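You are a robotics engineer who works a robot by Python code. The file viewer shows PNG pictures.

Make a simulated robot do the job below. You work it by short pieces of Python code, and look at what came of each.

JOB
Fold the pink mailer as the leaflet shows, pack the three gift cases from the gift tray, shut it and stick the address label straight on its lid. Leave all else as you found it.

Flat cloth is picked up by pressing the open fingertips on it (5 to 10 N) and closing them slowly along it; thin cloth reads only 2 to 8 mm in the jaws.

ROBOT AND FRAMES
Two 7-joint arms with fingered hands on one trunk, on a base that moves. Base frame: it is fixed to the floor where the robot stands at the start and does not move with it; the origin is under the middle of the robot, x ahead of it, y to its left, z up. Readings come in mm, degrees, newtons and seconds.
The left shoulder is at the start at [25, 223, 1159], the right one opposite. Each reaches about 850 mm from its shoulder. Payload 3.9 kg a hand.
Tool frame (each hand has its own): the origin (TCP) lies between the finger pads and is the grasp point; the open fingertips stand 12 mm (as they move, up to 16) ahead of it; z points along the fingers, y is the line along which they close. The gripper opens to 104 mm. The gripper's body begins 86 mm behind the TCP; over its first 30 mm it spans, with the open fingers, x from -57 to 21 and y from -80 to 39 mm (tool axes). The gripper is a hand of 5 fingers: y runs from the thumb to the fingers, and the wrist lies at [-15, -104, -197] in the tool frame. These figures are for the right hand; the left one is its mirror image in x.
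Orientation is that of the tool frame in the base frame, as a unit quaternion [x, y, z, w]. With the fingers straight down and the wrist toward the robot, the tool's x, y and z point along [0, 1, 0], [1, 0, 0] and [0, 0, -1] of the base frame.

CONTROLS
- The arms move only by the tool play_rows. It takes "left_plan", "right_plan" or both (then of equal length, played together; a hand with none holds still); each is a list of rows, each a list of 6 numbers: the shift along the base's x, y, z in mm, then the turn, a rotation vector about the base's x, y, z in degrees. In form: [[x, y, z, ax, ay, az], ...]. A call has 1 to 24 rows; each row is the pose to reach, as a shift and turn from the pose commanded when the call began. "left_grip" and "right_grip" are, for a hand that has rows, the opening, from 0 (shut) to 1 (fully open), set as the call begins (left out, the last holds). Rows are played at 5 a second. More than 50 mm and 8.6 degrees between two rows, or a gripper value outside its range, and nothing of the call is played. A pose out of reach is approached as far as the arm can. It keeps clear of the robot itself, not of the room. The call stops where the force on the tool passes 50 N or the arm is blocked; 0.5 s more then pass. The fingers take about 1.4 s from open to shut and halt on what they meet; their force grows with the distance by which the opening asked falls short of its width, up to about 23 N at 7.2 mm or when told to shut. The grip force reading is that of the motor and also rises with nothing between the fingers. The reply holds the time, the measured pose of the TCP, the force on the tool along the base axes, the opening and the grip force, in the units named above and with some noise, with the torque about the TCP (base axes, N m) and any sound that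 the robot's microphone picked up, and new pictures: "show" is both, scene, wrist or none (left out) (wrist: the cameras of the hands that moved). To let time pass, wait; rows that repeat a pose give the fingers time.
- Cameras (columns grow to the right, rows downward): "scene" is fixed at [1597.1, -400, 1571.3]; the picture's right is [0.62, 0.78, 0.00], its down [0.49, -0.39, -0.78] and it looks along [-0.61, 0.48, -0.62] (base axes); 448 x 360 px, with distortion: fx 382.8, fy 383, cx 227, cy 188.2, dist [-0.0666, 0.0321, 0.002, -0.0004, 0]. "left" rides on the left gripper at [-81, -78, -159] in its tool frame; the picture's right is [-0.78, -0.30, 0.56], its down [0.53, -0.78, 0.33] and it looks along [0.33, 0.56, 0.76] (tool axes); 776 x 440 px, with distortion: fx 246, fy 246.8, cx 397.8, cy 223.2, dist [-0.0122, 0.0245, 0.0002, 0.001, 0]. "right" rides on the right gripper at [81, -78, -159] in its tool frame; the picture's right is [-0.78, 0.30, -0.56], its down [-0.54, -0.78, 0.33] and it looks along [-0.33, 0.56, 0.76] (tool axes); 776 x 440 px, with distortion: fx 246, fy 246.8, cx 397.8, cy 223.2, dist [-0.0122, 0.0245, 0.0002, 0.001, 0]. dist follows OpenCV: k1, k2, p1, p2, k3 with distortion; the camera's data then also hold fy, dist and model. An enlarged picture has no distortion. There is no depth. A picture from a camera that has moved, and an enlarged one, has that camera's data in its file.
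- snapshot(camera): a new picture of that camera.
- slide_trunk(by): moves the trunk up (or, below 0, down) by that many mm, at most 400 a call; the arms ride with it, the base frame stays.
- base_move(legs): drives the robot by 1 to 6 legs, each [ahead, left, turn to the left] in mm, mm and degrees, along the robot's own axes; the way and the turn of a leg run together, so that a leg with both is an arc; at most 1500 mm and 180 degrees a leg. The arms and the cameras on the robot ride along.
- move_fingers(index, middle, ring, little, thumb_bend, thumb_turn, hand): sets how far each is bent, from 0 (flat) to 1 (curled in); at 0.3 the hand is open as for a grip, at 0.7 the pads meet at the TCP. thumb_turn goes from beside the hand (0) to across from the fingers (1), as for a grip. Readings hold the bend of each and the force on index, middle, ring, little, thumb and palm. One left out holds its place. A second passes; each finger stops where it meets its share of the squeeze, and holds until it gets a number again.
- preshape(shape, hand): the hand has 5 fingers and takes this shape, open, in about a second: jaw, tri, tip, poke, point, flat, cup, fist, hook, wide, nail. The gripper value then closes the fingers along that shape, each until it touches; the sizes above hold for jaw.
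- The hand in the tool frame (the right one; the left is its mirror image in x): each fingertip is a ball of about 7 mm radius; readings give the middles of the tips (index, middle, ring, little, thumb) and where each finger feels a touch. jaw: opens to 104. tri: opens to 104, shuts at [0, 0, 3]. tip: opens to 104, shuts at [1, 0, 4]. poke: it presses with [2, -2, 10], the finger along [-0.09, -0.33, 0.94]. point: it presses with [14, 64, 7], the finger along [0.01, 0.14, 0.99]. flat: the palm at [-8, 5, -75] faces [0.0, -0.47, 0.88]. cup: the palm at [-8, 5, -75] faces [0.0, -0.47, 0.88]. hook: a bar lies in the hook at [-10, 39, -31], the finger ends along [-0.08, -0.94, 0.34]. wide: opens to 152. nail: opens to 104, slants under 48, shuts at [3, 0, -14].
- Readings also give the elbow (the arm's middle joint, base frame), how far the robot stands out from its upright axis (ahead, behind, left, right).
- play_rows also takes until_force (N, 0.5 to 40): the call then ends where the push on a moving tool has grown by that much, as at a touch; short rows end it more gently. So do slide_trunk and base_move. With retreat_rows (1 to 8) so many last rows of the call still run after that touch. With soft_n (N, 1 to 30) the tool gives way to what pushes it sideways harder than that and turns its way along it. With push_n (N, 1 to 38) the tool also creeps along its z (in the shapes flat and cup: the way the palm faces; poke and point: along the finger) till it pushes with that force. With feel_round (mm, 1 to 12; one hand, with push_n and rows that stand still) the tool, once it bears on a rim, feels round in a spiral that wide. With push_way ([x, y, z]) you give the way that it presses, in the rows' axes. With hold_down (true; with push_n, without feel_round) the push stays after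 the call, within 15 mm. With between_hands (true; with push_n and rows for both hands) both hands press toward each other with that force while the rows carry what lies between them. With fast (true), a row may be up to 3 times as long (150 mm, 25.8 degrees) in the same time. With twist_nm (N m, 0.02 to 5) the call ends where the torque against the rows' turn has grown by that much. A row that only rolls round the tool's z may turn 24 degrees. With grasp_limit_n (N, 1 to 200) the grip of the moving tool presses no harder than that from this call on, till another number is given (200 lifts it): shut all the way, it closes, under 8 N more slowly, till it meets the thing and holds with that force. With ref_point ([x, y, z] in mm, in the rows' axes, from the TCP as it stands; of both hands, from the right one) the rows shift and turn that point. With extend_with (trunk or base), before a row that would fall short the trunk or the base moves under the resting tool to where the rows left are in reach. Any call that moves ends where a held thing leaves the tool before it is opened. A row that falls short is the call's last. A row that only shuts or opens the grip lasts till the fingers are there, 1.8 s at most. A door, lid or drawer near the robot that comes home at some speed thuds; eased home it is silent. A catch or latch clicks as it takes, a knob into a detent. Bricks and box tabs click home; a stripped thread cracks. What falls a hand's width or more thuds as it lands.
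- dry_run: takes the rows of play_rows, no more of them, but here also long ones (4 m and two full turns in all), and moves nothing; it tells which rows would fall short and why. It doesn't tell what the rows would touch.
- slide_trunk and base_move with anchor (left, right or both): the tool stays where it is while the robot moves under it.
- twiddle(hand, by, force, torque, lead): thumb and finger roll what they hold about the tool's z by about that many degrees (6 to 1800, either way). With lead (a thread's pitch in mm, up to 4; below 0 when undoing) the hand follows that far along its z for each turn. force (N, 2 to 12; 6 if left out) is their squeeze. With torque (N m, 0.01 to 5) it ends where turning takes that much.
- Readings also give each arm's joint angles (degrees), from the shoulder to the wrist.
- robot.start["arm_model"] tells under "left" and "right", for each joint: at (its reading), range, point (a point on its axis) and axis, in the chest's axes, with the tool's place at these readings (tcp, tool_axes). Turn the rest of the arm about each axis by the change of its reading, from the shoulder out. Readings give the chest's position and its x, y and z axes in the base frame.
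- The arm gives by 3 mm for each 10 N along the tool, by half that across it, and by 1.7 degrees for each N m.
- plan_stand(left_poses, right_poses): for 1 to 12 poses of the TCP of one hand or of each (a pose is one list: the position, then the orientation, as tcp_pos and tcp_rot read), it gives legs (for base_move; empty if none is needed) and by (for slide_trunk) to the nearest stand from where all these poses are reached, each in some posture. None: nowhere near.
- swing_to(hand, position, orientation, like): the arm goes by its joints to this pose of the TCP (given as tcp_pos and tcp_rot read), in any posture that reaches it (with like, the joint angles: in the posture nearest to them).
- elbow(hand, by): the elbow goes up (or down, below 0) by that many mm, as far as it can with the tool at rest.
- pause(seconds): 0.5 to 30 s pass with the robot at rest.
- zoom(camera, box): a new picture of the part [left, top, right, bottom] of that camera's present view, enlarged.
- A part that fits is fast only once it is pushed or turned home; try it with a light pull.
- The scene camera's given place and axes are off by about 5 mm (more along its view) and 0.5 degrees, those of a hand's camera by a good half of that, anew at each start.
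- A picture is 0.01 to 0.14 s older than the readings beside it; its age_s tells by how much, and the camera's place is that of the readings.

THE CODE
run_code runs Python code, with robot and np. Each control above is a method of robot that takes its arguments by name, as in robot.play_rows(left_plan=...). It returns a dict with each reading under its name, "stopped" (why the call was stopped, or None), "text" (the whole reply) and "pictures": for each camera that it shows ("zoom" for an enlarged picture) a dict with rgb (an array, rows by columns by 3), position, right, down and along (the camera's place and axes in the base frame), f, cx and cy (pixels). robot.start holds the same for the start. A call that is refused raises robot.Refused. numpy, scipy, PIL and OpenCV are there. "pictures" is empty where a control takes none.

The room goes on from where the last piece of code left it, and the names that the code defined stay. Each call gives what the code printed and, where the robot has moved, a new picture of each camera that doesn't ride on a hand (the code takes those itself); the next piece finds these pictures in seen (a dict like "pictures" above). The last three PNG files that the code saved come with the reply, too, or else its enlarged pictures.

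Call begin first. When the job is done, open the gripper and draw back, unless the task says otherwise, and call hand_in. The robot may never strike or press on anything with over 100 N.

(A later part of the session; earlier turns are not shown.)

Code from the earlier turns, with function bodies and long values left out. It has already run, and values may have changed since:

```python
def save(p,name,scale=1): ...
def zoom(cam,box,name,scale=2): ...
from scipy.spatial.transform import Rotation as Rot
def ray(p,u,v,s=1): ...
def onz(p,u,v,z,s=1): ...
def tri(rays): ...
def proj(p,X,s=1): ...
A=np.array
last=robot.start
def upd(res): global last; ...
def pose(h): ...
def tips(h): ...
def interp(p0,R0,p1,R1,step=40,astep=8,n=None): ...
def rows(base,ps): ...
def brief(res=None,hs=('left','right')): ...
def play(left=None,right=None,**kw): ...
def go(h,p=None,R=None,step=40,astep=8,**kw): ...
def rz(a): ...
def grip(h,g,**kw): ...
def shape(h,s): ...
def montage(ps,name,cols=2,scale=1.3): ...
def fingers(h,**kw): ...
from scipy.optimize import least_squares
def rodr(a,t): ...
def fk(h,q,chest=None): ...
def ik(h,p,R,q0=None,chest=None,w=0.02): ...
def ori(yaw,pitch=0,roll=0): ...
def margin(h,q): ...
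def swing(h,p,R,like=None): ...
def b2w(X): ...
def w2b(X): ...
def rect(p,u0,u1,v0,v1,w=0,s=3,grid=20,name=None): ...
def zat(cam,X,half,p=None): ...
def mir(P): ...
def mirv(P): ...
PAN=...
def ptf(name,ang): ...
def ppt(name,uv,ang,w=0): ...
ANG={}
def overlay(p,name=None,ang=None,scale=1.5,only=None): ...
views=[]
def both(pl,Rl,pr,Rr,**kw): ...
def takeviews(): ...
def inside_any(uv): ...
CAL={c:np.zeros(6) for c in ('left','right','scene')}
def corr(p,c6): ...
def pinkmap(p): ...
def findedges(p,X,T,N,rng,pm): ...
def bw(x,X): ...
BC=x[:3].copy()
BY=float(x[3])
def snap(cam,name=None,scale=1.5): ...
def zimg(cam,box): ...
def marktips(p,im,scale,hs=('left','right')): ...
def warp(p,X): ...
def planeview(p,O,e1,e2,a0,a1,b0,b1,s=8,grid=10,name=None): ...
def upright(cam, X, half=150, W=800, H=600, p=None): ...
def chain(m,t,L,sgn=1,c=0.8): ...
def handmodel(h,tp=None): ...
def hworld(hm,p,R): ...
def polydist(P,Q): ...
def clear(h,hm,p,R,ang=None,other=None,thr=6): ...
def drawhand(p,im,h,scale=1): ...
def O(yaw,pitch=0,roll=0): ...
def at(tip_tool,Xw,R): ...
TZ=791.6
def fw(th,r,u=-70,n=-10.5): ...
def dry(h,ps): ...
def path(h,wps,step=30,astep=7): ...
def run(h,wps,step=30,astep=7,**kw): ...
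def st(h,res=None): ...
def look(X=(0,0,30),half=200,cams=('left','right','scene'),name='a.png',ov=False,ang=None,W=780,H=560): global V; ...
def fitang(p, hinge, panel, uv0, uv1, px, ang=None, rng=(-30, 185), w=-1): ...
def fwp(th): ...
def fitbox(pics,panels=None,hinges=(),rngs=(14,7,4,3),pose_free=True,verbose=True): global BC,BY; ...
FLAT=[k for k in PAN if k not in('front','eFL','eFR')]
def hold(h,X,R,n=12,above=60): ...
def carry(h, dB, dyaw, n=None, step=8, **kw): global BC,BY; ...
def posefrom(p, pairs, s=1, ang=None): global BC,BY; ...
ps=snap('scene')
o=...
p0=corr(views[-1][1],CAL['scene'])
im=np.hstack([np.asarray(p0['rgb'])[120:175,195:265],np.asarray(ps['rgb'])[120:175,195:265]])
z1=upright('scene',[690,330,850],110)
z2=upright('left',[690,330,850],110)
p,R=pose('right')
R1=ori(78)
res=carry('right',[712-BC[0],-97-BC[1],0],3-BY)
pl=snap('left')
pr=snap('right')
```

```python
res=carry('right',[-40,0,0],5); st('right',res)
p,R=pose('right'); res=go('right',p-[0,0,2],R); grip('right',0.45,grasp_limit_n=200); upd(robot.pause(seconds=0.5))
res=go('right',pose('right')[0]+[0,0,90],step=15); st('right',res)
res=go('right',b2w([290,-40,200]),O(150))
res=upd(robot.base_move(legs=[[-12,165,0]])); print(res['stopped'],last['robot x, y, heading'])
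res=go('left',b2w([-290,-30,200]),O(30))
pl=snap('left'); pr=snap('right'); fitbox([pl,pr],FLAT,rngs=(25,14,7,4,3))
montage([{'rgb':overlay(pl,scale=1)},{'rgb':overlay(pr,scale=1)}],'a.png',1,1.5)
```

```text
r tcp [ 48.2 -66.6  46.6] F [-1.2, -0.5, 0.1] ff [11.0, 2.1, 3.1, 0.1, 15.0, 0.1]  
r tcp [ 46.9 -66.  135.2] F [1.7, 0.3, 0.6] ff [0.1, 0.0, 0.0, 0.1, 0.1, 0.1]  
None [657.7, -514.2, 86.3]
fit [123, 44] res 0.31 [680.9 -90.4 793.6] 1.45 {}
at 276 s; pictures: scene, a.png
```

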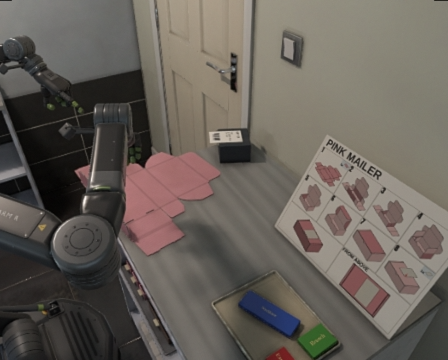

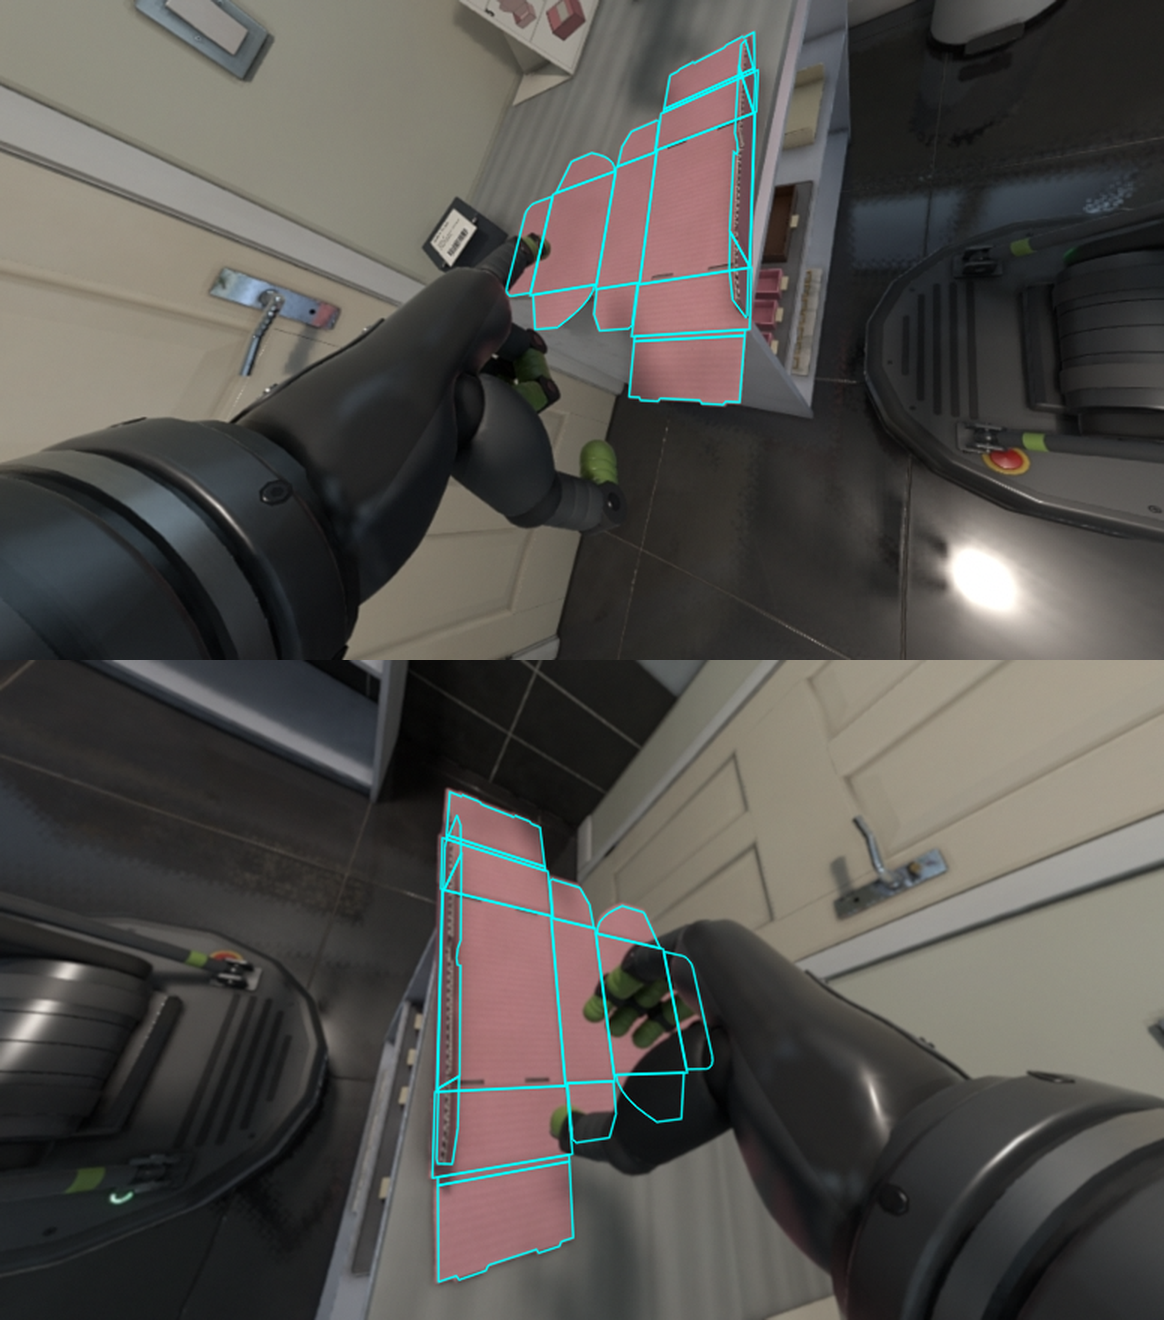

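```python
ANG['front']=88
shape('right','wide'); shape('left','jaw'); upd(robot.pause(seconds=2))
hold('right',b2w([5,-14,-8]),O(175,1))
hmL=handmodel('left'); hmR=handmodel('right'); IX=A(last['left_fingertips'][0]); print(last['left_fingertips'])
def ontable(X): return (X[:,1]>-137.6-(X[:,0]-544)*0.112)&(X[:,0]>544+(X[:,1]+138)*0.118)
def tabledist(X):
    a=-137.6-(X[:,0]-544)*0.112-X[:,1]; b=544+(X[:,1]+138)*0.118-X[:,0]; c=X[:,2]-TZ
    D=np.c_[a,b,c]; return np.linalg.norm(np.maximum(D,0),axis=1)+np.minimum(D.max(1),0)
def clear(h,hm,p,R,ang=None,other=None,thr=6):
    ang=ANG if ang is None else {**ANG,**ang}
    Sw=hworld(hm,p,R); X=w2b(Sw[:,:3]); out={}
    for k in PAN:
        Rk,t=ptf(k,ang); Q=(X-t)@Rk; d=np.hypot(polydist(PAN[k][3],Q[:,:2]),Q[:,2]+1)-1-Sw[:,3]
        for i in np.where(d<thr)[0]: out[(hm[1][i],k)]=min(out.get((hm[1][i],k),99),round(d[i]))
    d=tabledist(Sw[:,:3])-Sw[:,3]
    for i in np.where(d<thr)[0]: out[(hm[1][i],'table')]=min(out.get((hm[1][i],'table'),99),round(d[i]))
    if other is not None:
        So=hworld(*other); D=np.linalg.norm(Sw[:,None,:3]-So[None,:,:3],axis=2)-Sw[:,3:4]-So[:,3]
        i,j=np.unravel_index(D.argmin(),D.shape)
        if D[i,j]<25: out[(hm[1][i],'OTHER '+other[0][1][j])]=round(D[i,j])
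    return ' '.join('%s/%s:%d'%(a,b,v) for (a,b),v in out.items())
def rx(a): return Rot.from_euler('x',a,degrees=True)
def ry(a): return Rot.from_euler('y',a,degrees=True)
RS=Rot.from_matrix(A([[0,0,-1],[0,1,0],[1,0,0]],float).T)
def Oside(psi,elev=0,roll=0): return rz(BY)*rx(roll)*rz(psi)*ry(-elev)*RS
def lidp(th):
    R=Oside(np.interp(th,[0,20,50,90],[15,5,-18,-28]),np.interp(th,[0,20,50],[10,8,0]),np.interp(th,[0,50,90,135],[-10,-20,-5,35]))
    X=b2w(ppt('lid',(np.interp(th,[0,8,25],[-122,-122,-86]),np.interp(th,[0,50,90],[218,205,195])),{'back':th},-9.5))
    return at(IX,X,R),R
for th in (-5,0,8,15,25,40,55,70,80,90,100):
    p,R=lidp(th); q,e=ik('left',p,R,q0=[40,30,-20,80,0,-40,0]); print(th,np.round(q),round(e),clear('left',hmL,p,R,{'back':max(th,0)},(hmR,*pose('right'))),'| R',clear('right',hmR,*pose('right'),{'back':th}) if th>70 else '')
```

```text
r tcp [  4.8 -12.3 -10.5] F [2.6, -1.4, 13.5] ff [0.0, 4.9, 0.0, 0.0, 8.1, 0.0]  
[[-6.3, 58.2, 3.6], [10.9, 59.3, 3.5], [27.2, 60.8, -0.7], [43.3, 57.1, -19.2], [0.1, -58.9, 1.3]]
-5 [ 20.  -8.  25.  59.  90. -52. -11.] 0 thumbM/back:6 thumb/back:0 thenar/eBL:3 thumbM/eBL:1 thumb/eBL:1 wrist/iL:-9 cam/iL:-13 thumbM/table:-10 thumb/table:-17 | R 
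0 [ 19.  -9.  25.  62.  87. -52.  -7.] 0 thumbM/back:1 thumb/back:-6 thenar/eBL:-10 thumbM/eBL:-10 thumb/eBL:-10 indexP/dL:3 indexM/dL:2 index/dL:0 palm/iL:5 wrist/iL:-21 cam/iL:0 thumbM/table:-8 thumb/table:-8 | R 
8 [ 19.  -7.  25.  67.  81. -56.   3.] 0 thenar/eBL:-1 thumbM/eBL:3 indexP/dL:1 indexM/dL:1 index/dL:0 palm/iL:3 wrist/iL:-41 | R 
15 [ 19.  -6.  20.  71.  79. -57.  10.] 0 index/lid:5 indexP/dL:-3 indexM/dL:-1 index/dL:0 palm/iL:1 wrist/iL:-25 ring/table:-2 | R 
25 [ 19.  -2.  13.  75.  79. -59.  20.] 0 indexM/lid:3 index/lid:0 palm/eBL:2 indexP/dL:-9 indexM/dL:-2 index/dL:1 palm/dL:5 middleP/dL:6 wrist/iL:5 little/table:-2 | R 
40 [ 24.   3.  14.  76.  79. -74.  27.] 0 indexM/lid:4 index/lid:0 indexP/dL:-6 indexM/dL:2 index/dL:2 palm/dL:5 middleP/dL:5 | R 
55 [ 26.   6.  13.  76.  83. -83.  28.] 0 index/lid:0 indexP/dL:2 indexM/dL:5 index/dL:3 | R 
70 [ 22.   7.  12.  80.  89. -85.  24.] 0 index/lid:0 middle/lid:4 index/dL:4 | R 
80 [ 20.   8.  11.  83.  92. -86.  21.] 0 index/lid:0 middle/lid:2 ring/lid:5 index/dL:4 | R index/base:-1 middle/base:-2 ring/base:2 thumb/base:-5 index/table:1 middle/table:0 ring/table:4 thumb/table:-3
90 [ 18.   9.  11.  85.  94. -88.  17.] 0 index/lid:0 middle/lid:0 ring/lid:2 index/dL:4 middle/dL:6 ring/dL:4 littleM/dL:6 little/dL:5 | R index/base:-1 middle/base:-2 ring/base:2 thumb/base:-5 index/table:1 middle/table:0 ring/table:4 thumb/table:-3
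100 [ 14.   9.  11.  88.  96. -87.   7.] 0 index/lid:0 middle/lid:0 ring/lid:1 index/dL:4 middle/dL:6 ring/dL:4 littleM/dL:5 little/dL:4 | R index/base:-1 middle/base:-2 ring/base:2 thumb/base:-5 palm/lid:5 wrist/lid:-8 wrist/tuck:-6 wrist/dR:-10 index/table:1 middle/table:0 ring/table:4 thumb/table:-3
at 287 s; pictures: scene
```

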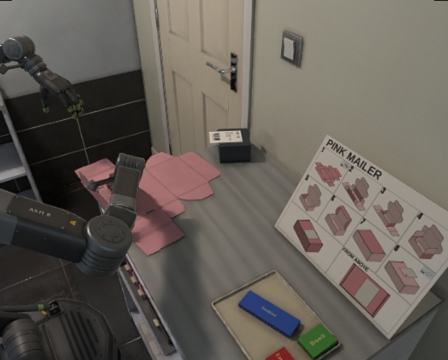

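```python
def dists(hm,p,R,ang,skip=(),other=None,tfs=None):
    Sw=hworld(hm,p,R); X=w2b(Sw[:,:3]); N=A(hm[1]); out=[]
    for k in PAN:
        Rk,t=tfs[k] if tfs else ptf(k,ang); Q=(X-t)@Rk; d=np.hypot(polydist(PAN[k][3],Q[:,:2]),Q[:,2]+1)-1-Sw[:,3]
        for a,b in skip:
            if b==k or b=='*': d=np.where(N==a,99,d)
        out.append(d)
    d=tabledist(Sw[:,:3])-Sw[:,3]
    for a,b in skip:
        if b in('table','*'): d=np.where(N==a,99,d)
    out.append(d)
    if other is not None:
        So=hworld(*other); out.append((np.linalg.norm(Sw[:,None,:3]-So[None,:,:3],axis=2)-Sw[:,3:4]-So[:,3]).min(1)-15)
    return np.min(out,0)
def shoulder(h): return fk(h,last[h+'_joint angles'])[2][1]
def optR(h,hm,tip,X,R0,ang=None,skip=(),other=None,marg=10,Rprev=None,wp=0.15,reach=605):
    ang={**ANG,**(ang or {})}; tfs={k:ptf(k,ang) for k in PAN}; S=shoulder(h); wr=A([15 if h=='left' else -15,-104,-197.])
    big=np.clip((np.linalg.norm(hm[0][:,:3]-tip,axis=1))/40,0.2,1.5)*marg
    def f(x):
        R=Rot.from_rotvec(np.radians(x))*R0; p=at(tip,X,R)
        r=[np.maximum(big-dists(hm,p,R,ang,skip,other,tfs),0),x*wp,[max(0,np.linalg.norm(p+R.apply(wr)-S)-reach)]]
        if Rprev is not None: r.append(np.degrees((R*Rprev.inv()).as_rotvec())*wp)
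        return np.concatenate(r)
    x0=np.zeros(3) if Rprev is None else np.degrees((Rprev*R0.inv()).as_rotvec())*0.7
    s=least_squares(f,x0,max_nfev=15,diff_step=None,x_scale=10); R=Rot.from_rotvec(np.radians(s.x))*R0
    return (at(tip,X,R),R),s.x
TPL=A([[-3.4,-18,-24],[9.5,-16.3,-41.2],[24.8,-21.4,-45],[34.5,-12,-45],[1.0,-59.9,1.6]]); hmT=handmodel('left',TPL); TH=TPL[4]
oth=(hmR,*pose('right')); Rp=None; plan=[]
for th in (-6,0,10,20,30,40,50,60,70,80,90):
    X=b2w(ppt('dL',(np.interp(th,[0,15],[-135,-125]),212),{'back':th},-12)); R0=rx(max(th,0)*0.6)*O(20,72)
    (p,R),x=optR('left',hmT,TH,X,R0,{'back':max(th,0)},[('thumb','dL')],oth,Rprev=Rp); Rp=R; plan.append((p,R))
    q,e=ik('left',p,R,q0=[40,30,-20,80,0,-40,0]); print(th,x,np.round(q),round(e),clear('left',hmT,p,R,{'back':max(th,0)},oth))
```

```text
-6 [-34.4 -13.   21.5] [ 42.  22. -46.  37.   6.  42.  73.] 0 thumbM/dL:-1 thumb/dL:3
0 [-25.5  22.9  15.4] [ 41.   7.   1.  50.  79. -55. -71.] 0 thumbM/dL:0 thumb/dL:-7
10 [-20.2  29.5  13.5] [ 40.   8.  -2.  58.  77. -58. -75.] 0 thumbM/dL:1 thumb/dL:-6
20 [-16.2  30.3  14.9] [ 37.   9.  -3.  66.  79. -58. -79.] 0 thumbM/dL:1 thumb/dL:-6
30 [-13.2  28.9  18. ] [ 33.  13.  -8.  76.  84. -53. -83.] 0 thumbM/dL:1 thumb/dL:-6
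40 [-10.9  26.3  21.8] [ 28.  14.  -8.  84.  87. -49. -89.] 0 thumbM/dL:1 thumb/dL:-6
50 [-8.8 22.7 25.6] [ 23.  12.  -5.  92.  88. -49. -96.] 0 thumbM/dL:1 thumb/dL:-6
60 [-6.9 18.2 28.9] [ 36.  45. -50.  98.   1.  15.  15.] 0 thumbM/dL:1 thumb/dL:-6
70 [-5.  13.1 31.6] [ 26.  43. -41. 103.  -1.  18.   6.] 0 thumbM/dL:1 thumb/dL:-6
80 [-5.1 11.1 31.7] [ 21.  44. -38. 107.  -3.  20.   1.] 0 thumbM/dL:1 thumb/dL:-6
90 [-4.8 10.1 31.8] [ 16.  45. -36. 111.  -5.  22.  -4.] 0 thumbM/dL:0 thumb/dL:-6
at 287 s; pictures: none, as the robot has not moved
```

```python
fingers('left',index=1,middle=1,ring=1,little=1); upd(robot.pause(seconds=2)); print(last['left_fingertips'])
hmT=handmodel('left'); TH=A(last['left_fingertips'][4])
def lidT(th):
    X=b2w(ppt('dL',(np.interp(th,[0,15],[-138,-130]),222),{'back':th},-20)); R=rx(max(th,0)*0.6)*O(25,55); return at(TH,X,R),R
for th in (0,10,20,30,40,50,60,70,80,90):
    p,R=lidT(th); q,e=ik('left',p,R,q0=[40,30,-20,80,60,-40,-60]); print(th,np.round(q),round(e),clear('left',hmT,p,R,{'back':th},oth))
p,R=lidT(0); d=rz(25+BY).apply([1,0,0]); pre=(p-d*45-[0,0,10],R); pre0=(pre[0]+[0,0,90],R); print(clear('left',hmT,*pre),clear('left',hmT,*pre0))
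dry('left',[pre0,pre,(p-[0,0,10],R)]+[lidT(t) for t in range(0,91,10)])
```

```text
[[-3.7, -18.0, -36.0], [10.2, -7.2, -56.7], [23.2, -20.7, -51.7], [33.3, -19.6, -42.9], [-0.1, -59.9, 1.7]]
0 [  53.    8.    9.   17.   97.  -73. -113.] 0 thumbM/dL:-10 thumb/dL:-10
10 [  46.    8.    6.   35.  100.  -72. -108.] 0 thumbM/dL:-11 thumb/dL:-10
20 [  41.    8.    5.   46.  102.  -71. -107.] 0 thumbM/dL:-11 thumb/dL:-10
30 [  37.    8.    5.   56.  104.  -70. -108.] 0 thumbM/dL:-11 thumb/dL:-10
40 [  34.    9.    5.   65.  105.  -69. -109.] 0 thumbM/dL:-11 thumb/dL:-10
50 [  30.    9.    5.   74.  107.  -69. -110.] 0 thumbM/dL:-11 thumb/dL:-10
60 [  26.    9.    6.   81.  108.  -70. -113.] 0 thumbM/dL:-11 thumb/dL:-10
70 [  21.    8.    7.   88.  110.  -70. -116.] 0 thumbM/dL:-11 thumb/dL:-10
80 [  17.    7.    8.   94.  111.  -72. -121.] 0 thumbM/dL:-11 thumb/dL:-10
90 [  13.    6.    9.   99.  113.  -74. -126.] 0 thumbM/dL:-11 thumb/dL:-10
 
left hand would fall short: row 3 (row 3: the arm is stretched; short by 5.0 mm and 0.0 degrees; another posture of the arm reaches the last pose; with extend_with the robot looks for a place from which the rows are in reach)
at 293 s; pictures: scene
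```

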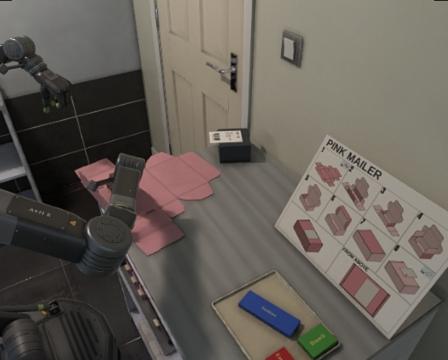

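```python
def lidT(th):
    X=b2w(ppt('dL',(np.interp(th,[0,15],[-138,-130]),225),{'back':th},-20)); R=rx(max(th,0)*0.6)*O(36,54); return at(TH,X,R),R
p,R=lidT(0); d=rz(30+BY).apply([1,0,0]); pre=(p-d*45-[0,0,14],R); pre0=(pre[0]+[0,0,90],R)
dry('left',[pre0,pre,(p-[0,0,14],R)]+[lidT(t) for t in range(0,91,10)])
st('left',run('left',[pre0,pre])); st('left',run('left',[(p-[0,0,14],R)],step=8))
for t in (0,10,20,30): st('left',run('left',[lidT(t)],step=5))
look((-60,170,50),200,ov=True,ang={**ANG,'back':35})
```

```text
every row is in reach
l tcp [-148.1  223.5   15.6] F [0.1, -0.6, -1.0] ff [0.1, 0.1, 0.0, 0.1, 0.1, 0.1]  
l tcp [-113.4  244.9   13.9] F [-2.1, 0.2, -0.4] ff [0.0, 0.0, 0.1, 0.0, 2.2, 0.1]  
l tcp [-110.9  245.5   29.7] F [-3.4, -0.8, -1.1] ff [0.1, 0.0, 0.0, 0.1, 3.2, 0.1]  
l tcp [-104.9  239.4   57.9] F [-2.5, 0.5, 0.1] ff [0.1, 0.0, 0.1, 0.0, 2.7, 0.0]  
l tcp [-101.3  232.    89.6] F [-1.4, -0.2, -0.8] ff [0.1, 0.0, 0.1, 0.0, 1.7, 0.0]  
l tcp [-103.5  217.4  114.7] F [-0.6, 0.7, -1.2] ff [0.1, 0.0, 0.0, 0.0, 1.3, 0.1]
at 305 s; pictures: scene, a.png
```

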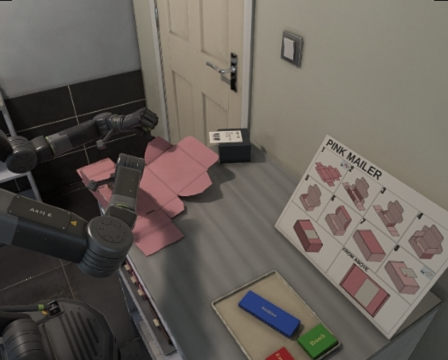

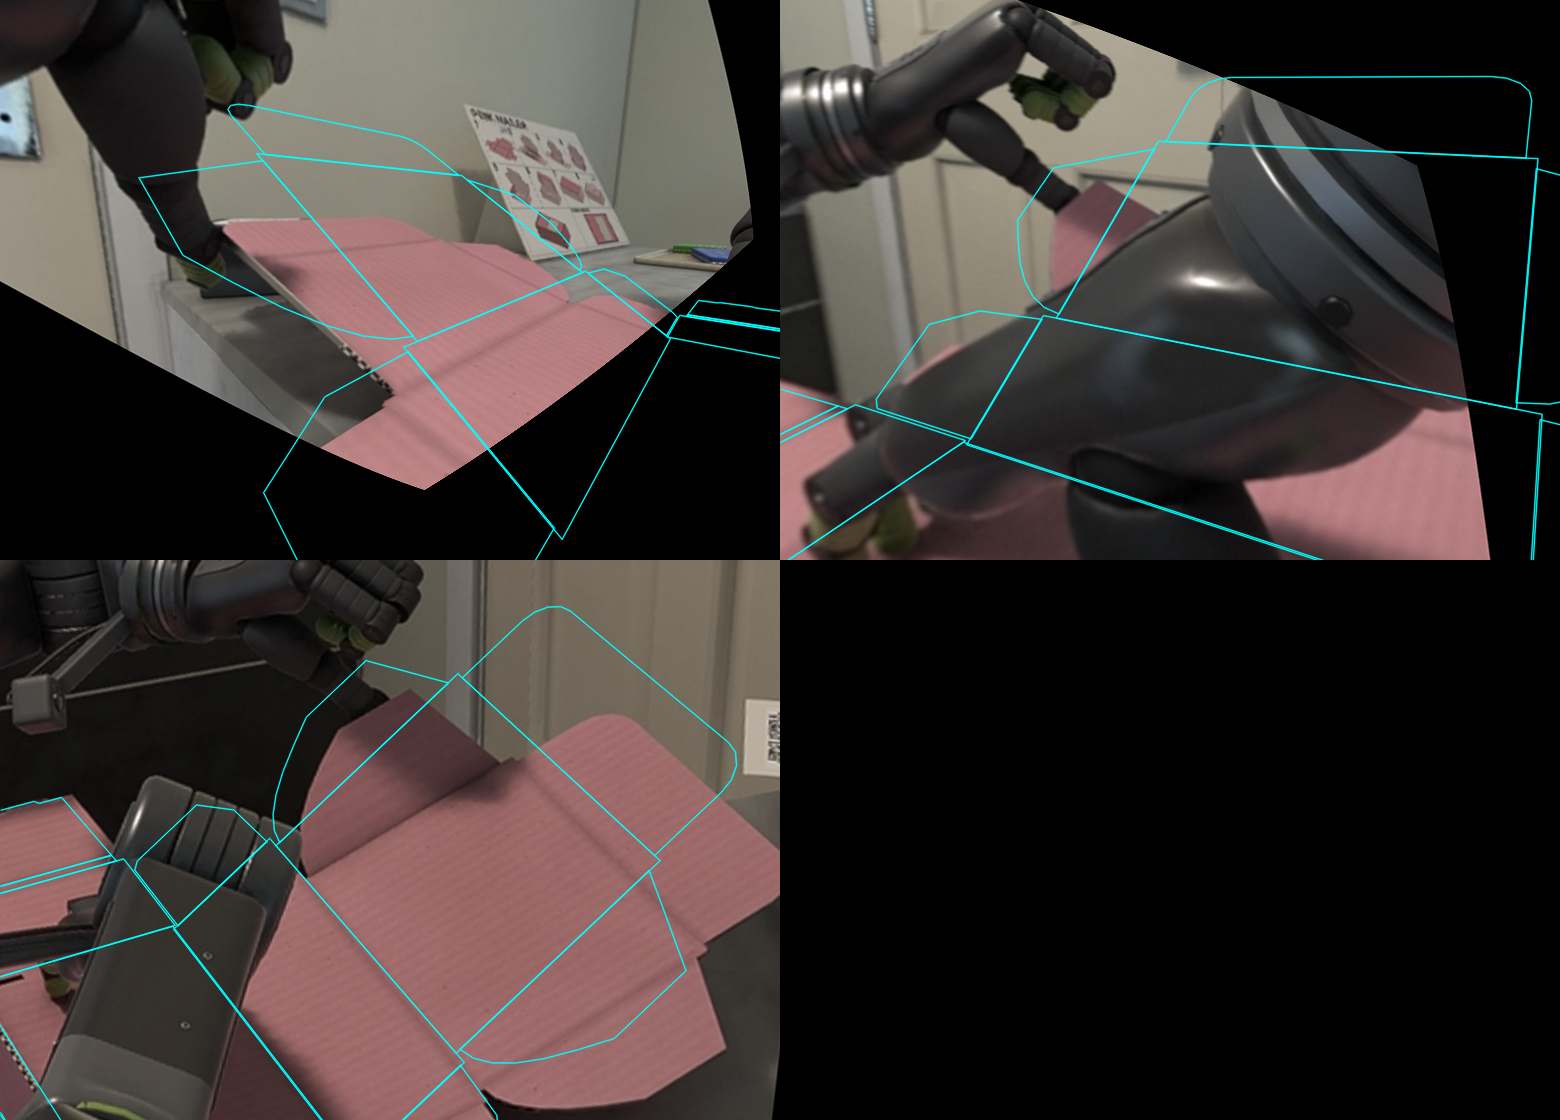

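```python
print(fitang(V['scene'],'back','lid',(97.3,265),(97.3,265.3),(707,952-560)),fitang(V['scene'],'back','lid',(-97.3,265),(-97.3,265.3),(514,759-560)))
ANG['back']=17; print(fitang(V['scene'],'dL','dL',(-156.8,237),(-156.8,237.1),(410,690-560)))
print(w2b(tips('left'))[4])
TPJ=A([[-6.3,58.2,3.6],[10.9,59.3,3.5],[27.2,60.8,-0.7],[43.3,57.1,-19.2],[0.1,-59.9,1.5]]); hmJ=handmodel('left',TPJ)
Rp=None; plan=[]
for th in (18,25,35,45,55,65,75,85,92):
    X=b2w(ppt('lid',(-86,215),{'back':th},-11)); R0=rx(th*0.5)*O(25,78); an={'back':th,'dL':25}
    (p,R),x=optR('left',hmJ,TH,X,R0,an,[('thumb','lid')],oth,Rprev=Rp,reach=615); Rp=R; plan.append((p,R))
    q,e=ik('left',p,R); print(th,x,np.round(q),round(e),clear('left',hmJ,p,R,an,oth))
```

```text
[(np.float64(1.4), np.float64(15.0))] []
[]
[-132.4  213.6   61.4]
18 [-81.7 -84.4 -12. ] [ 38.  -6.  19.  23. 147. -46. -46.] 0 thumb/lid:1 thumb/dL:5 wrist/oL:6 wrist/bL:5 wrist/iL:5
25 [-84.7 -87.3 -22.9] [ 40.  -6.  20.  20. 147. -51. -42.] 0 thumb/lid:1 thumb/dL:5 wrist/oL:5 wrist/bL:5 wrist/iL:5
35 [-61.7 -66.5 -18.8] [ 47.  -3.  26.   8. 144. -73. -73.] 1 thumb/lid:1 thumb/dL:3 wrist/oL:5 wrist/bL:3 wrist/iL:-1
45 [-59.2 -32.6 -19.2] [ 41.   3.   7.  33. 135. -69. -71.] 0 thumbM/lid:6 thumb/lid:1 thumbM/dL:4 thumb/dL:1
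55 [-50.  -25.3 -24.6] [ 43.   4.   7.  33. 136. -81. -80.] 0 thumbM/lid:6 thumb/lid:1 thumbM/dL:4 thumb/dL:1
65 [-38.5 -18.8 -29.2] [ 44.   4.   6.  33. 137. -93. -90.] 0 thumbM/lid:6 thumb/lid:1 thumbM/dL:4 thumb/dL:1
75 [-26.   -9.3 -34.1] [  46.    5.    4.   33.  136. -107. -100.] 0 thumb/lid:1 thumbM/dL:5 thumb/dL:2
85 [-16.6  -3.6 -36.1] [  43.    8.   -4.   41.  141. -112. -109.] 0 thumb/lid:1 thumbM/dL:5 thumb/dL:2
92 [-11.1   0.4 -36.4] [  41.   13.  -16.   48.  149. -112. -118.] 0 thumb/lid:1 thumbM/dL:5 thumb/dL:2
at 305 s; pictures: none, as the robot has not moved
```

```python
def fitpts(obs,hinges=(),pose_free=True,prior=0.02):
    # obs: (picture, pixel, panel, (u,v))
    global BC,BY
    x0=np.r_[BC[:2],BY,[ANG.get(k,0) for k in hinges]]; rs=[ray(p,*px) for p,px,_,_ in obs]
    def f(x):
        ang={**ANG,**dict(zip(hinges,x[3:]))}; r=[]
        for (o,d),(_,_,k,uv) in zip(rs,obs): r+=list(np.cross(A([x[0],x[1],BC[2]])+rz(x[2]).apply(ppt(k,uv,ang))-o,d))
        return np.r_[r,(x-x0)[:3]*(0.05 if pose_free else 100),(x-x0)[3:]*prior]
    s=least_squares(f,x0); x=s.x; BC=A([x[0],x[1],BC[2]]);BY=float(x[2]);ANG.update(zip(hinges,map(float,x[3:])))
    print('res',np.linalg.norm(s.fun[:3*len(obs)].reshape(-1,3),axis=1),BC,round(BY,1),{k:round(ANG[k],1) for k in hinges})
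q=V['scene']; ANG['dL']=50
fitpts([(q,(707,392),'lid',(97.3,265.3)),(q,(514,199),'lid',(-97.3,265.3)),(q,(410,130),'dL',(-156.8,237)),(q,(306,317),'lid',(-97.3,138)),(q,(484,530),'lid',(97.3,138)),(q,(725,487),'dR',(156.8,237)),(q,(66,236),'iL',(-250.5,60.8)),(q,(340,174),'dL',(-156.8,193))],('back','lid','dL'))
look((-40,100,30),290,ov=True,cams=('scene','right'))
```

```text
res [0.4 2.2 0.7 0.9 1.  1.9 1.9 1.7] [680.9 -88.4 793.6] 0.8 {'back': 11.1, 'lid': 6.9, 'dL': 46.5}
at 305 s; pictures: a.png
```

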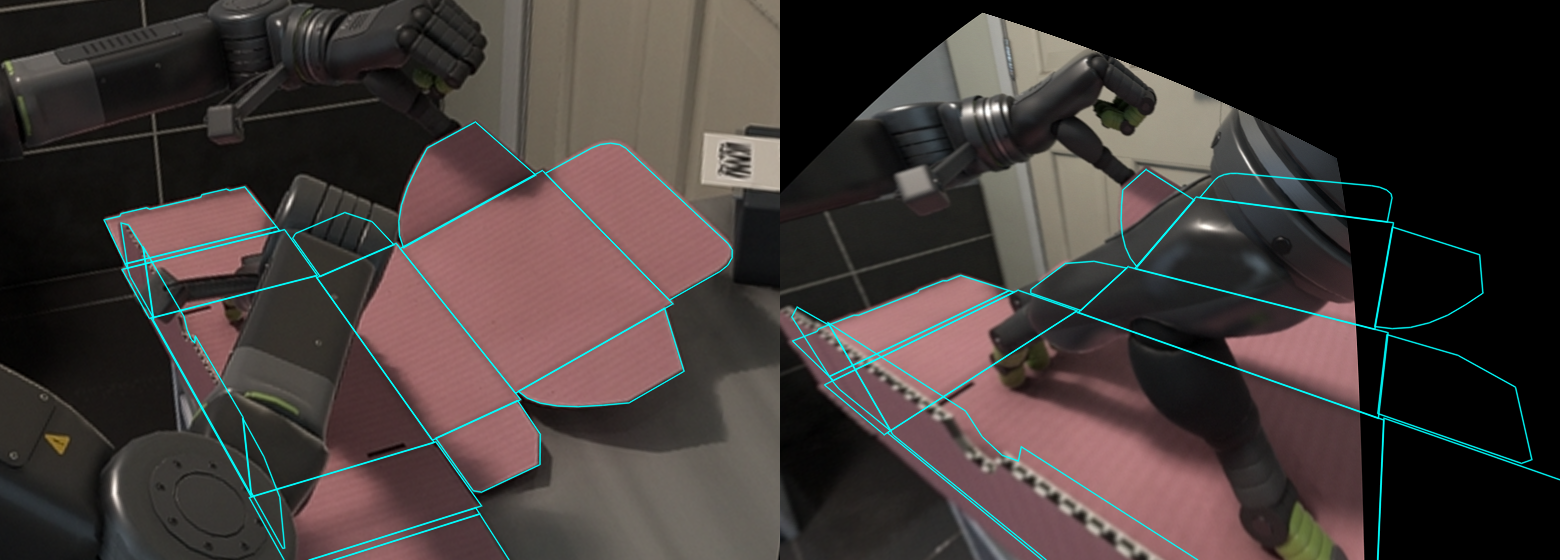

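```python
def lidT(th,lid=7,n=-17):
    X=b2w(ppt('lid',(-85,212),{'back':th,'lid':lid},n)); R=rx(10+max(th-11,0)*0.62)*O(np.interp(th,[11,60],[34,12]),58); return at(TH,X,R),R
for th in (11,20,30,45,60,75,88):
    p,R=lidT(th); q,e=ik('left',p,R); print(th,w2b(p+R.apply(TH)),np.round(q),round(e),clear('left',hmT,p,R,{'back':th,'dL':50},oth))
dry('left',[lidT(t) for t in range(11,91,10)])
st('left',run('left',[lidT(11)],step=4,until_force=5)); print(w2b(tips('left'))[4],last['left_touch'][4])
for t in (20,30): st('left',run('left',[lidT(t)],step=5))
look((-60,170,50),200,ov=True,ang={**ANG,'back':30},cams=('scene','left'))
```

```text
11 [-85.  211.9  20.6] [  35.    6.   -4.   53.  113.  -55. -111.] 0 thumbM/lid:-7 thumb/lid:-7 ring/dL:4 little/dL:1 thenar/dL:-17 thumbM/dL:-12 thumb/dL:-10
20 [-85.  206.8  43. ] [  35.    7.   -4.   56.  114.  -59. -113.] 0 thumbM/lid:-7 thumb/lid:-6 ring/dL:3 little/dL:0 thenar/dL:-16 thumbM/dL:-11 thumb/dL:-9
30 [-85.  197.   66.7] [  35.    9.   -5.   60.  115.  -64. -115.] 0 thumbM/lid:-6 thumb/lid:-6 ring/dL:2 little/dL:1 thenar/dL:-15 thumbM/dL:-9 thumb/dL:-9
45 [-85.  175.   98.2] [  33.   11.   -6.   67.  115.  -69. -117.] 0 thumbM/lid:-6 thumb/lid:-6 ring/dL:1 little/dL:3 thenar/dL:-12 thumbM/dL:-8 thumb/dL:-8
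60 [-85.  145.7 122.8] [  31.   14.   -8.   76.  115.  -73. -120.] 0 thumbM/lid:-6 thumb/lid:-5 ring/dL:3 thenar/dL:-8 thumbM/dL:-7 thumb/dL:-6
75 [-85.  110.9 139.1] [  24.   15.   -6.   88.  116.  -73. -125.] 0 thumbM/lid:-6 thumb/lid:-5 ring/dL:4 thenar/dL:-7 thumbM/dL:-7 thumb/dL:-6
88 [-85.   78.3 145.5] [  18.   15.   -5.   96.  116.  -73. -132.] 0 thumbM/lid:-6 thumb/lid:-5 ring/dL:6 thenar/dL:-6 thumbM/dL:-6 thumb/dL:-6
every row is in reach
l tcp [-62.2 219.6  78.1] F [-2.1, 0.2, 4.8] ff [0.0, 0.1, 0.0, 0.0, 4.1, 0.0]  
[-88.2 215.5  26.2] [0.4, -64.8, 7.7]
l tcp [-56.8 206.3  94.5] F [-1.3, 0.9, 0.0] ff [0.1, 0.0, 0.1, 0.1, 1.1, 0.1]  
l tcp [-58.7 190.8 119.3] F [-0.3, 0.0, -0.8] ff [0.0, 0.0, 0.1, 0.0, 0.6, 0.1]
at 312 s; pictures: scene, a.png
```

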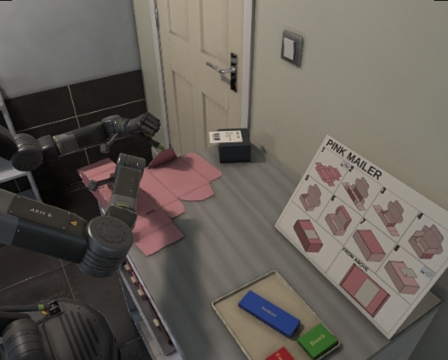

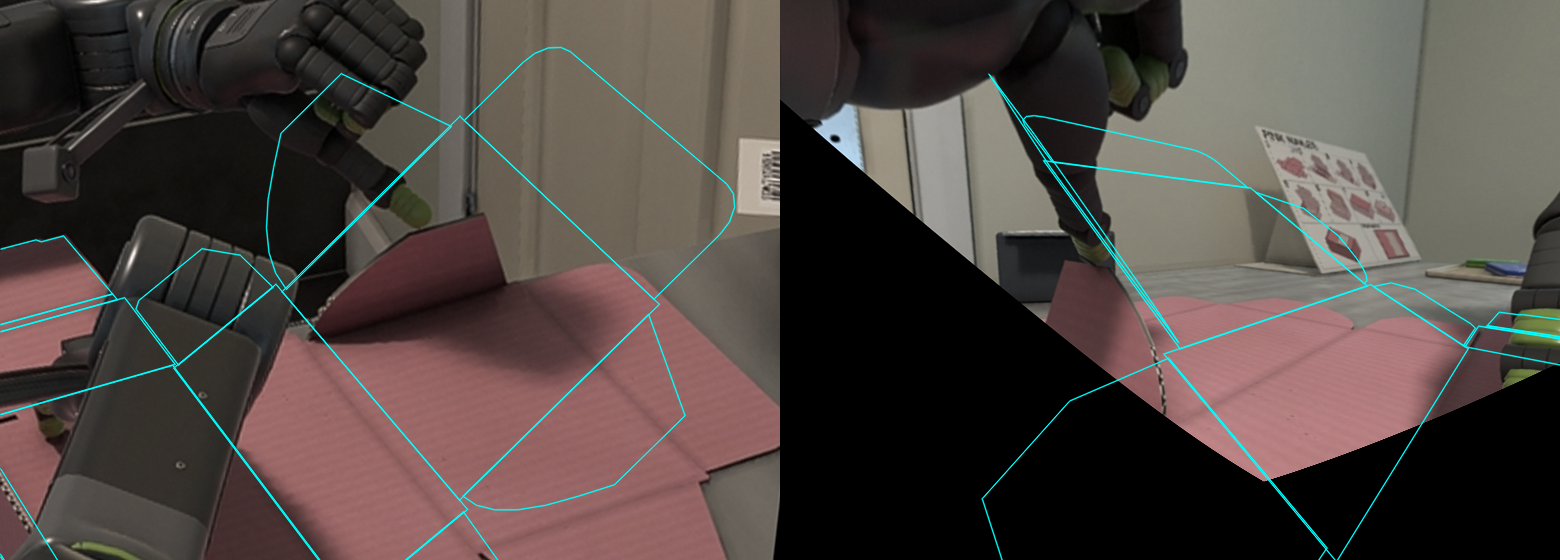

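```python
res=run('left',[(pose('left')[0]+[-40,-10,30],pose('left')[1]),(b2w([-200,90,150]),O(25,10))]); st('left',res)
shape('left','jaw'); upd(robot.pause(seconds=2)); grip('left',0.55)
ANG.update(back=2,lid=0,dL=90)
look((-90,190,30),130,ov=True,cams=('scene','left'))
```

```text
l tcp [-199.    89.9  149.7] F [0.4, -0.1, 0.0] ff [0.0, 0.0, 0.0, 0.0, 0.1, 0.0]
at 320 s; pictures: scene, a.png
```

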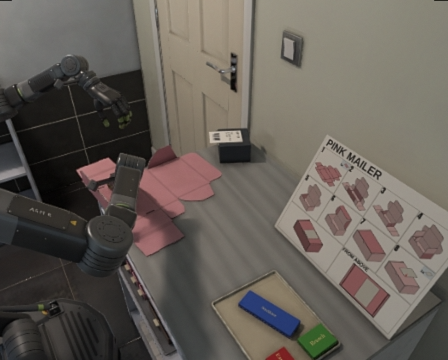

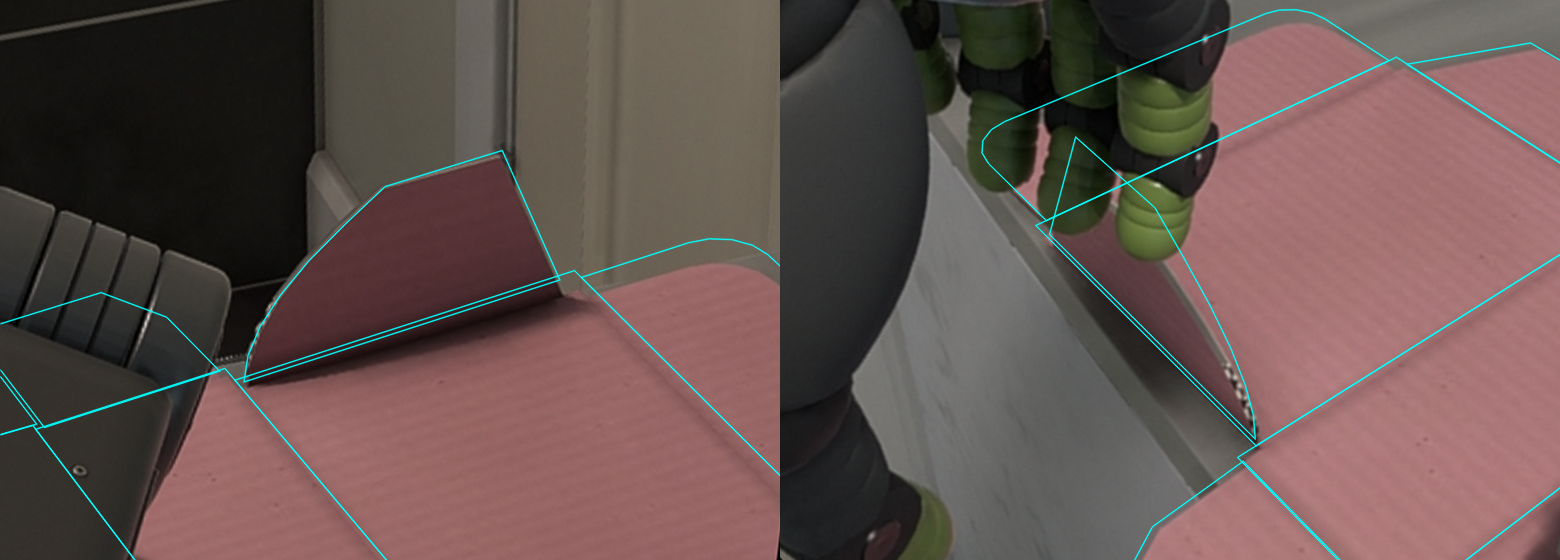

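```python
ANG.update(back=0,lid=0,dL=86)
TPS=A([[-6,8,4],[11,8,4],[27,8,0],[42,10,-12],[0,-9,3.]]); hmS=handmodel('left',TPS); hmO=handmodel('left')
def lidP(th,lid=0):
    X=b2w(ppt('dL',(-136,203),{'back':th,'lid':lid,'dL':88},-1)); R=rz(BY)*rx(np.interp(th,[0,95],[25,85]))*ori(0); return at([0,0,3],X,R),R
for th in (0,15,30,45,60,75,92):
    p,R=lidP(th); q,e=ik('left',p,R); print(th,w2b(p),np.round(q),round(e),clear('left',hmS,p,R,{'back':th},oth,thr=4))
p,R=lidP(0); print(clear('left',hmO,p,R))
pre=(p+[0,0,60],R); dry('left',[pre]+[lidP(t) for t in range(0,96,10)])
run('left',[pre]); st('left',run('left',[(p,R)],step=10))
grip('left',0,grasp_limit_n=7); res=upd(robot.pause(seconds=0.5)); st('left',res)
for t in (10,20,30): st('left',run('left',[lidP(t-5,3),lidP(t,5)],step=6))
look((-60,170,50),200,ov=True,ang={**ANG,'back':30,'lid':5},cams=('scene','left'))
```

```text
0 [-97.9 201.7  41.2] [ 54.  23. -44.  68.  69. -61. -71.] 0 index/dL:1 middle/dL:2 ring/dL:2 thumb/dL:-1
15 [-97.9 186.4  74.9] [ 50.  29. -45.  84.  63. -56. -65.] 0 index/dL:1 middle/dL:2 ring/dL:2 thumb/dL:-1
30 [-97.9 162.9 103.5] [ 45.  34. -44.  98.  53. -52. -59.] 0 index/dL:1 middle/dL:1 ring/dL:2 thumb/dL:-1
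45 [-97.9 132.7 125.2] [ 38.  37. -41. 110.  41. -49. -54.] 0 index/dL:1 middle/dL:1 ring/dL:2 thumb/dL:-1
60 [-97.9  97.9 138.2] [ 28.  38. -38. 120.  28. -46. -52.] 0 index/dL:1 middle/dL:1 ring/dL:2 thumb/dL:-1
75 [-97.9  60.9 141.9] [ 15.  35. -33. 128.  15. -40. -56.] 0 index/dL:1 middle/dL:1 ring/dL:1 thumb/dL:-1
92 [-97.9  19.4 134.3] [ -3.  28. -26. 131.   8. -27. -71.] 0 index/dL:1 middle/dL:1 ring/dL:1 thumb/dL:-1

every row is in reach
l tcp [-98.  201.8  41.6] F [-0.5, 0.2, -0.4] ff [0.0, 0.1, 0.1, 0.0, 0.0, 0.1]  
l tcp [-98.3 201.7  41.8] F [0.2, 1.2, 0.9] ff [5.7, 0.1, 1.1, 0.0, 6.3, 0.0]  
l tcp [-99.6 188.4  69. ] F [0.7, 1.7, -1.4] ff [3.7, 0.0, 2.4, 0.0, 6.3, 0.1]  
l tcp [-97.9 174.   91. ] F [0.9, -0.8, -3.7] ff [4.0, 0.0, 2.0, 0.0, 6.1, 0.1]  
l tcp [-97.  157.8 105.7] F [0.2, 2.1, -2.3] ff [3.4, 0.0, 2.3, 0.0, 6.2, 0.0]
at 332 s; pictures: scene, a.png
```

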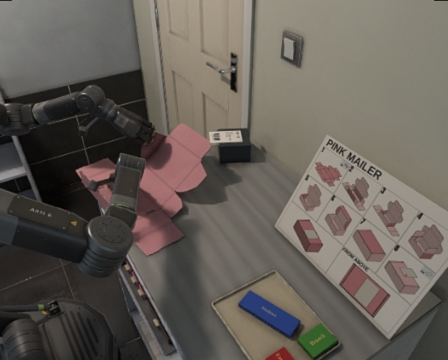

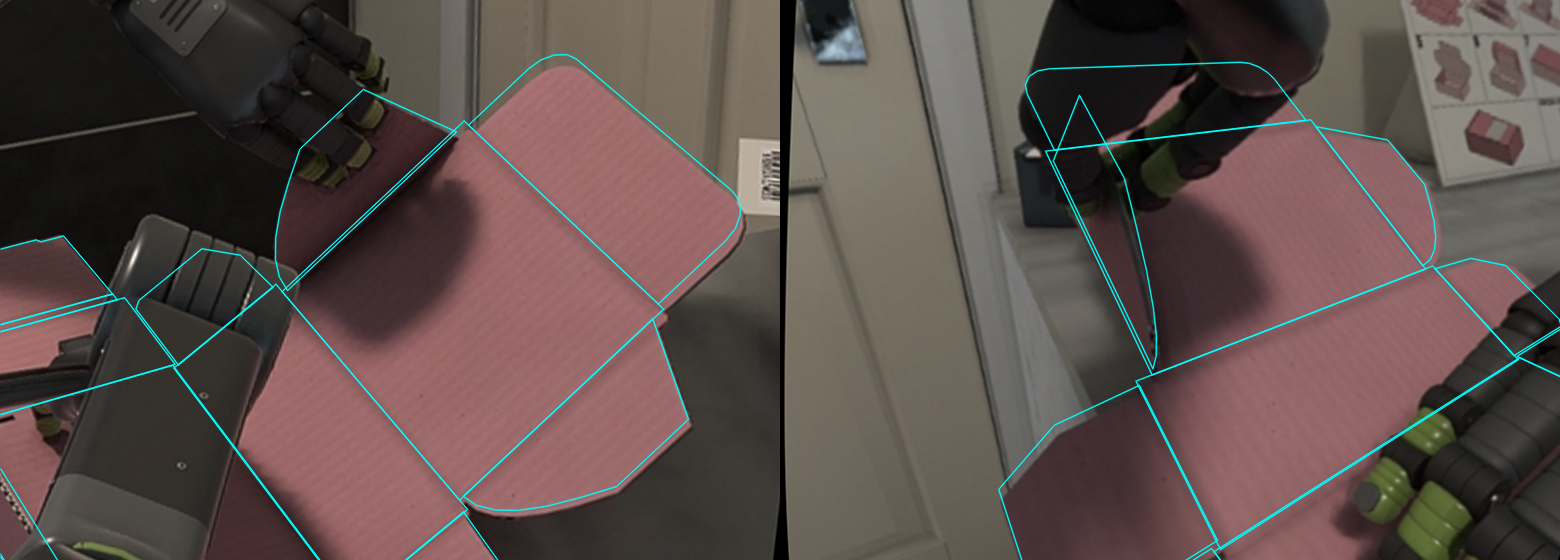

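```python
for t in (45,60,75,86): st('left',run('left',[lidP(t-7,5),lidP(t,5)],step=6))
a=upright('scene',b2w([0,60,110]),260)
for t in (72,60,54): st('left',run('left',[lidP(t+4,3),lidP(t,1)],step=6))
grip('left',0.9,grasp_limit_n=200); upd(robot.pause(seconds=1)); st('left')
b=upright('scene',b2w([0,60,110]),260)
montage([{'rgb':overlay(a,ang={**ANG,'back':86,'lid':5},scale=1)},{'rgb':overlay(b,ang={**ANG,'back':52,'lid':0},scale=1)}],'a.png',2,1)
```

```text
l tcp [-99.6 124.2 126.3] F [0.6, 1.3, -2.3] ff [3.5, 0.1, 3.5, 0.0, 6.9, 0.1]  
l tcp [-97.   92.2 139.2] F [0.7, 2.2, -1.4] ff [3.3, 0.0, 3.7, 0.0, 7.1, 0.1]  
l tcp [-97.6  53.9 140.7] F [0.1, 1.8, 0.4] ff [3.2, 0.2, 3.8, 0.1, 7.3, 0.0]  
l tcp [-99.4  26.6 134.8] F [-0.2, 1.9, 2.3] ff [3.1, 0.1, 4.4, 0.1, 7.4, 0.0]  
l tcp [-96.5  69.1 141.3] F [0.2, 1.1, -0.5] ff [5.2, 0.1, 1.8, 0.0, 7.4, 0.0]  
l tcp [-98.7  96.2 136.3] F [-0.2, 0.2, 0.8] ff [5.6, 0.1, 1.8, 0.0, 7.6, 0.1]  
l tcp [-97.1 111.4 132.7] F [0.4, -1.9, -1.5] ff [5.4, 0.1, 1.8, 0.0, 7.3, 0.0]  
l tcp [-97.4 111.8 134.2] F [0.1, 0.6, -0.6] ff [0.0, 0.0, 0.1, 0.0, 0.1, 0.0]
at 348 s; pictures: scene, a.png
```

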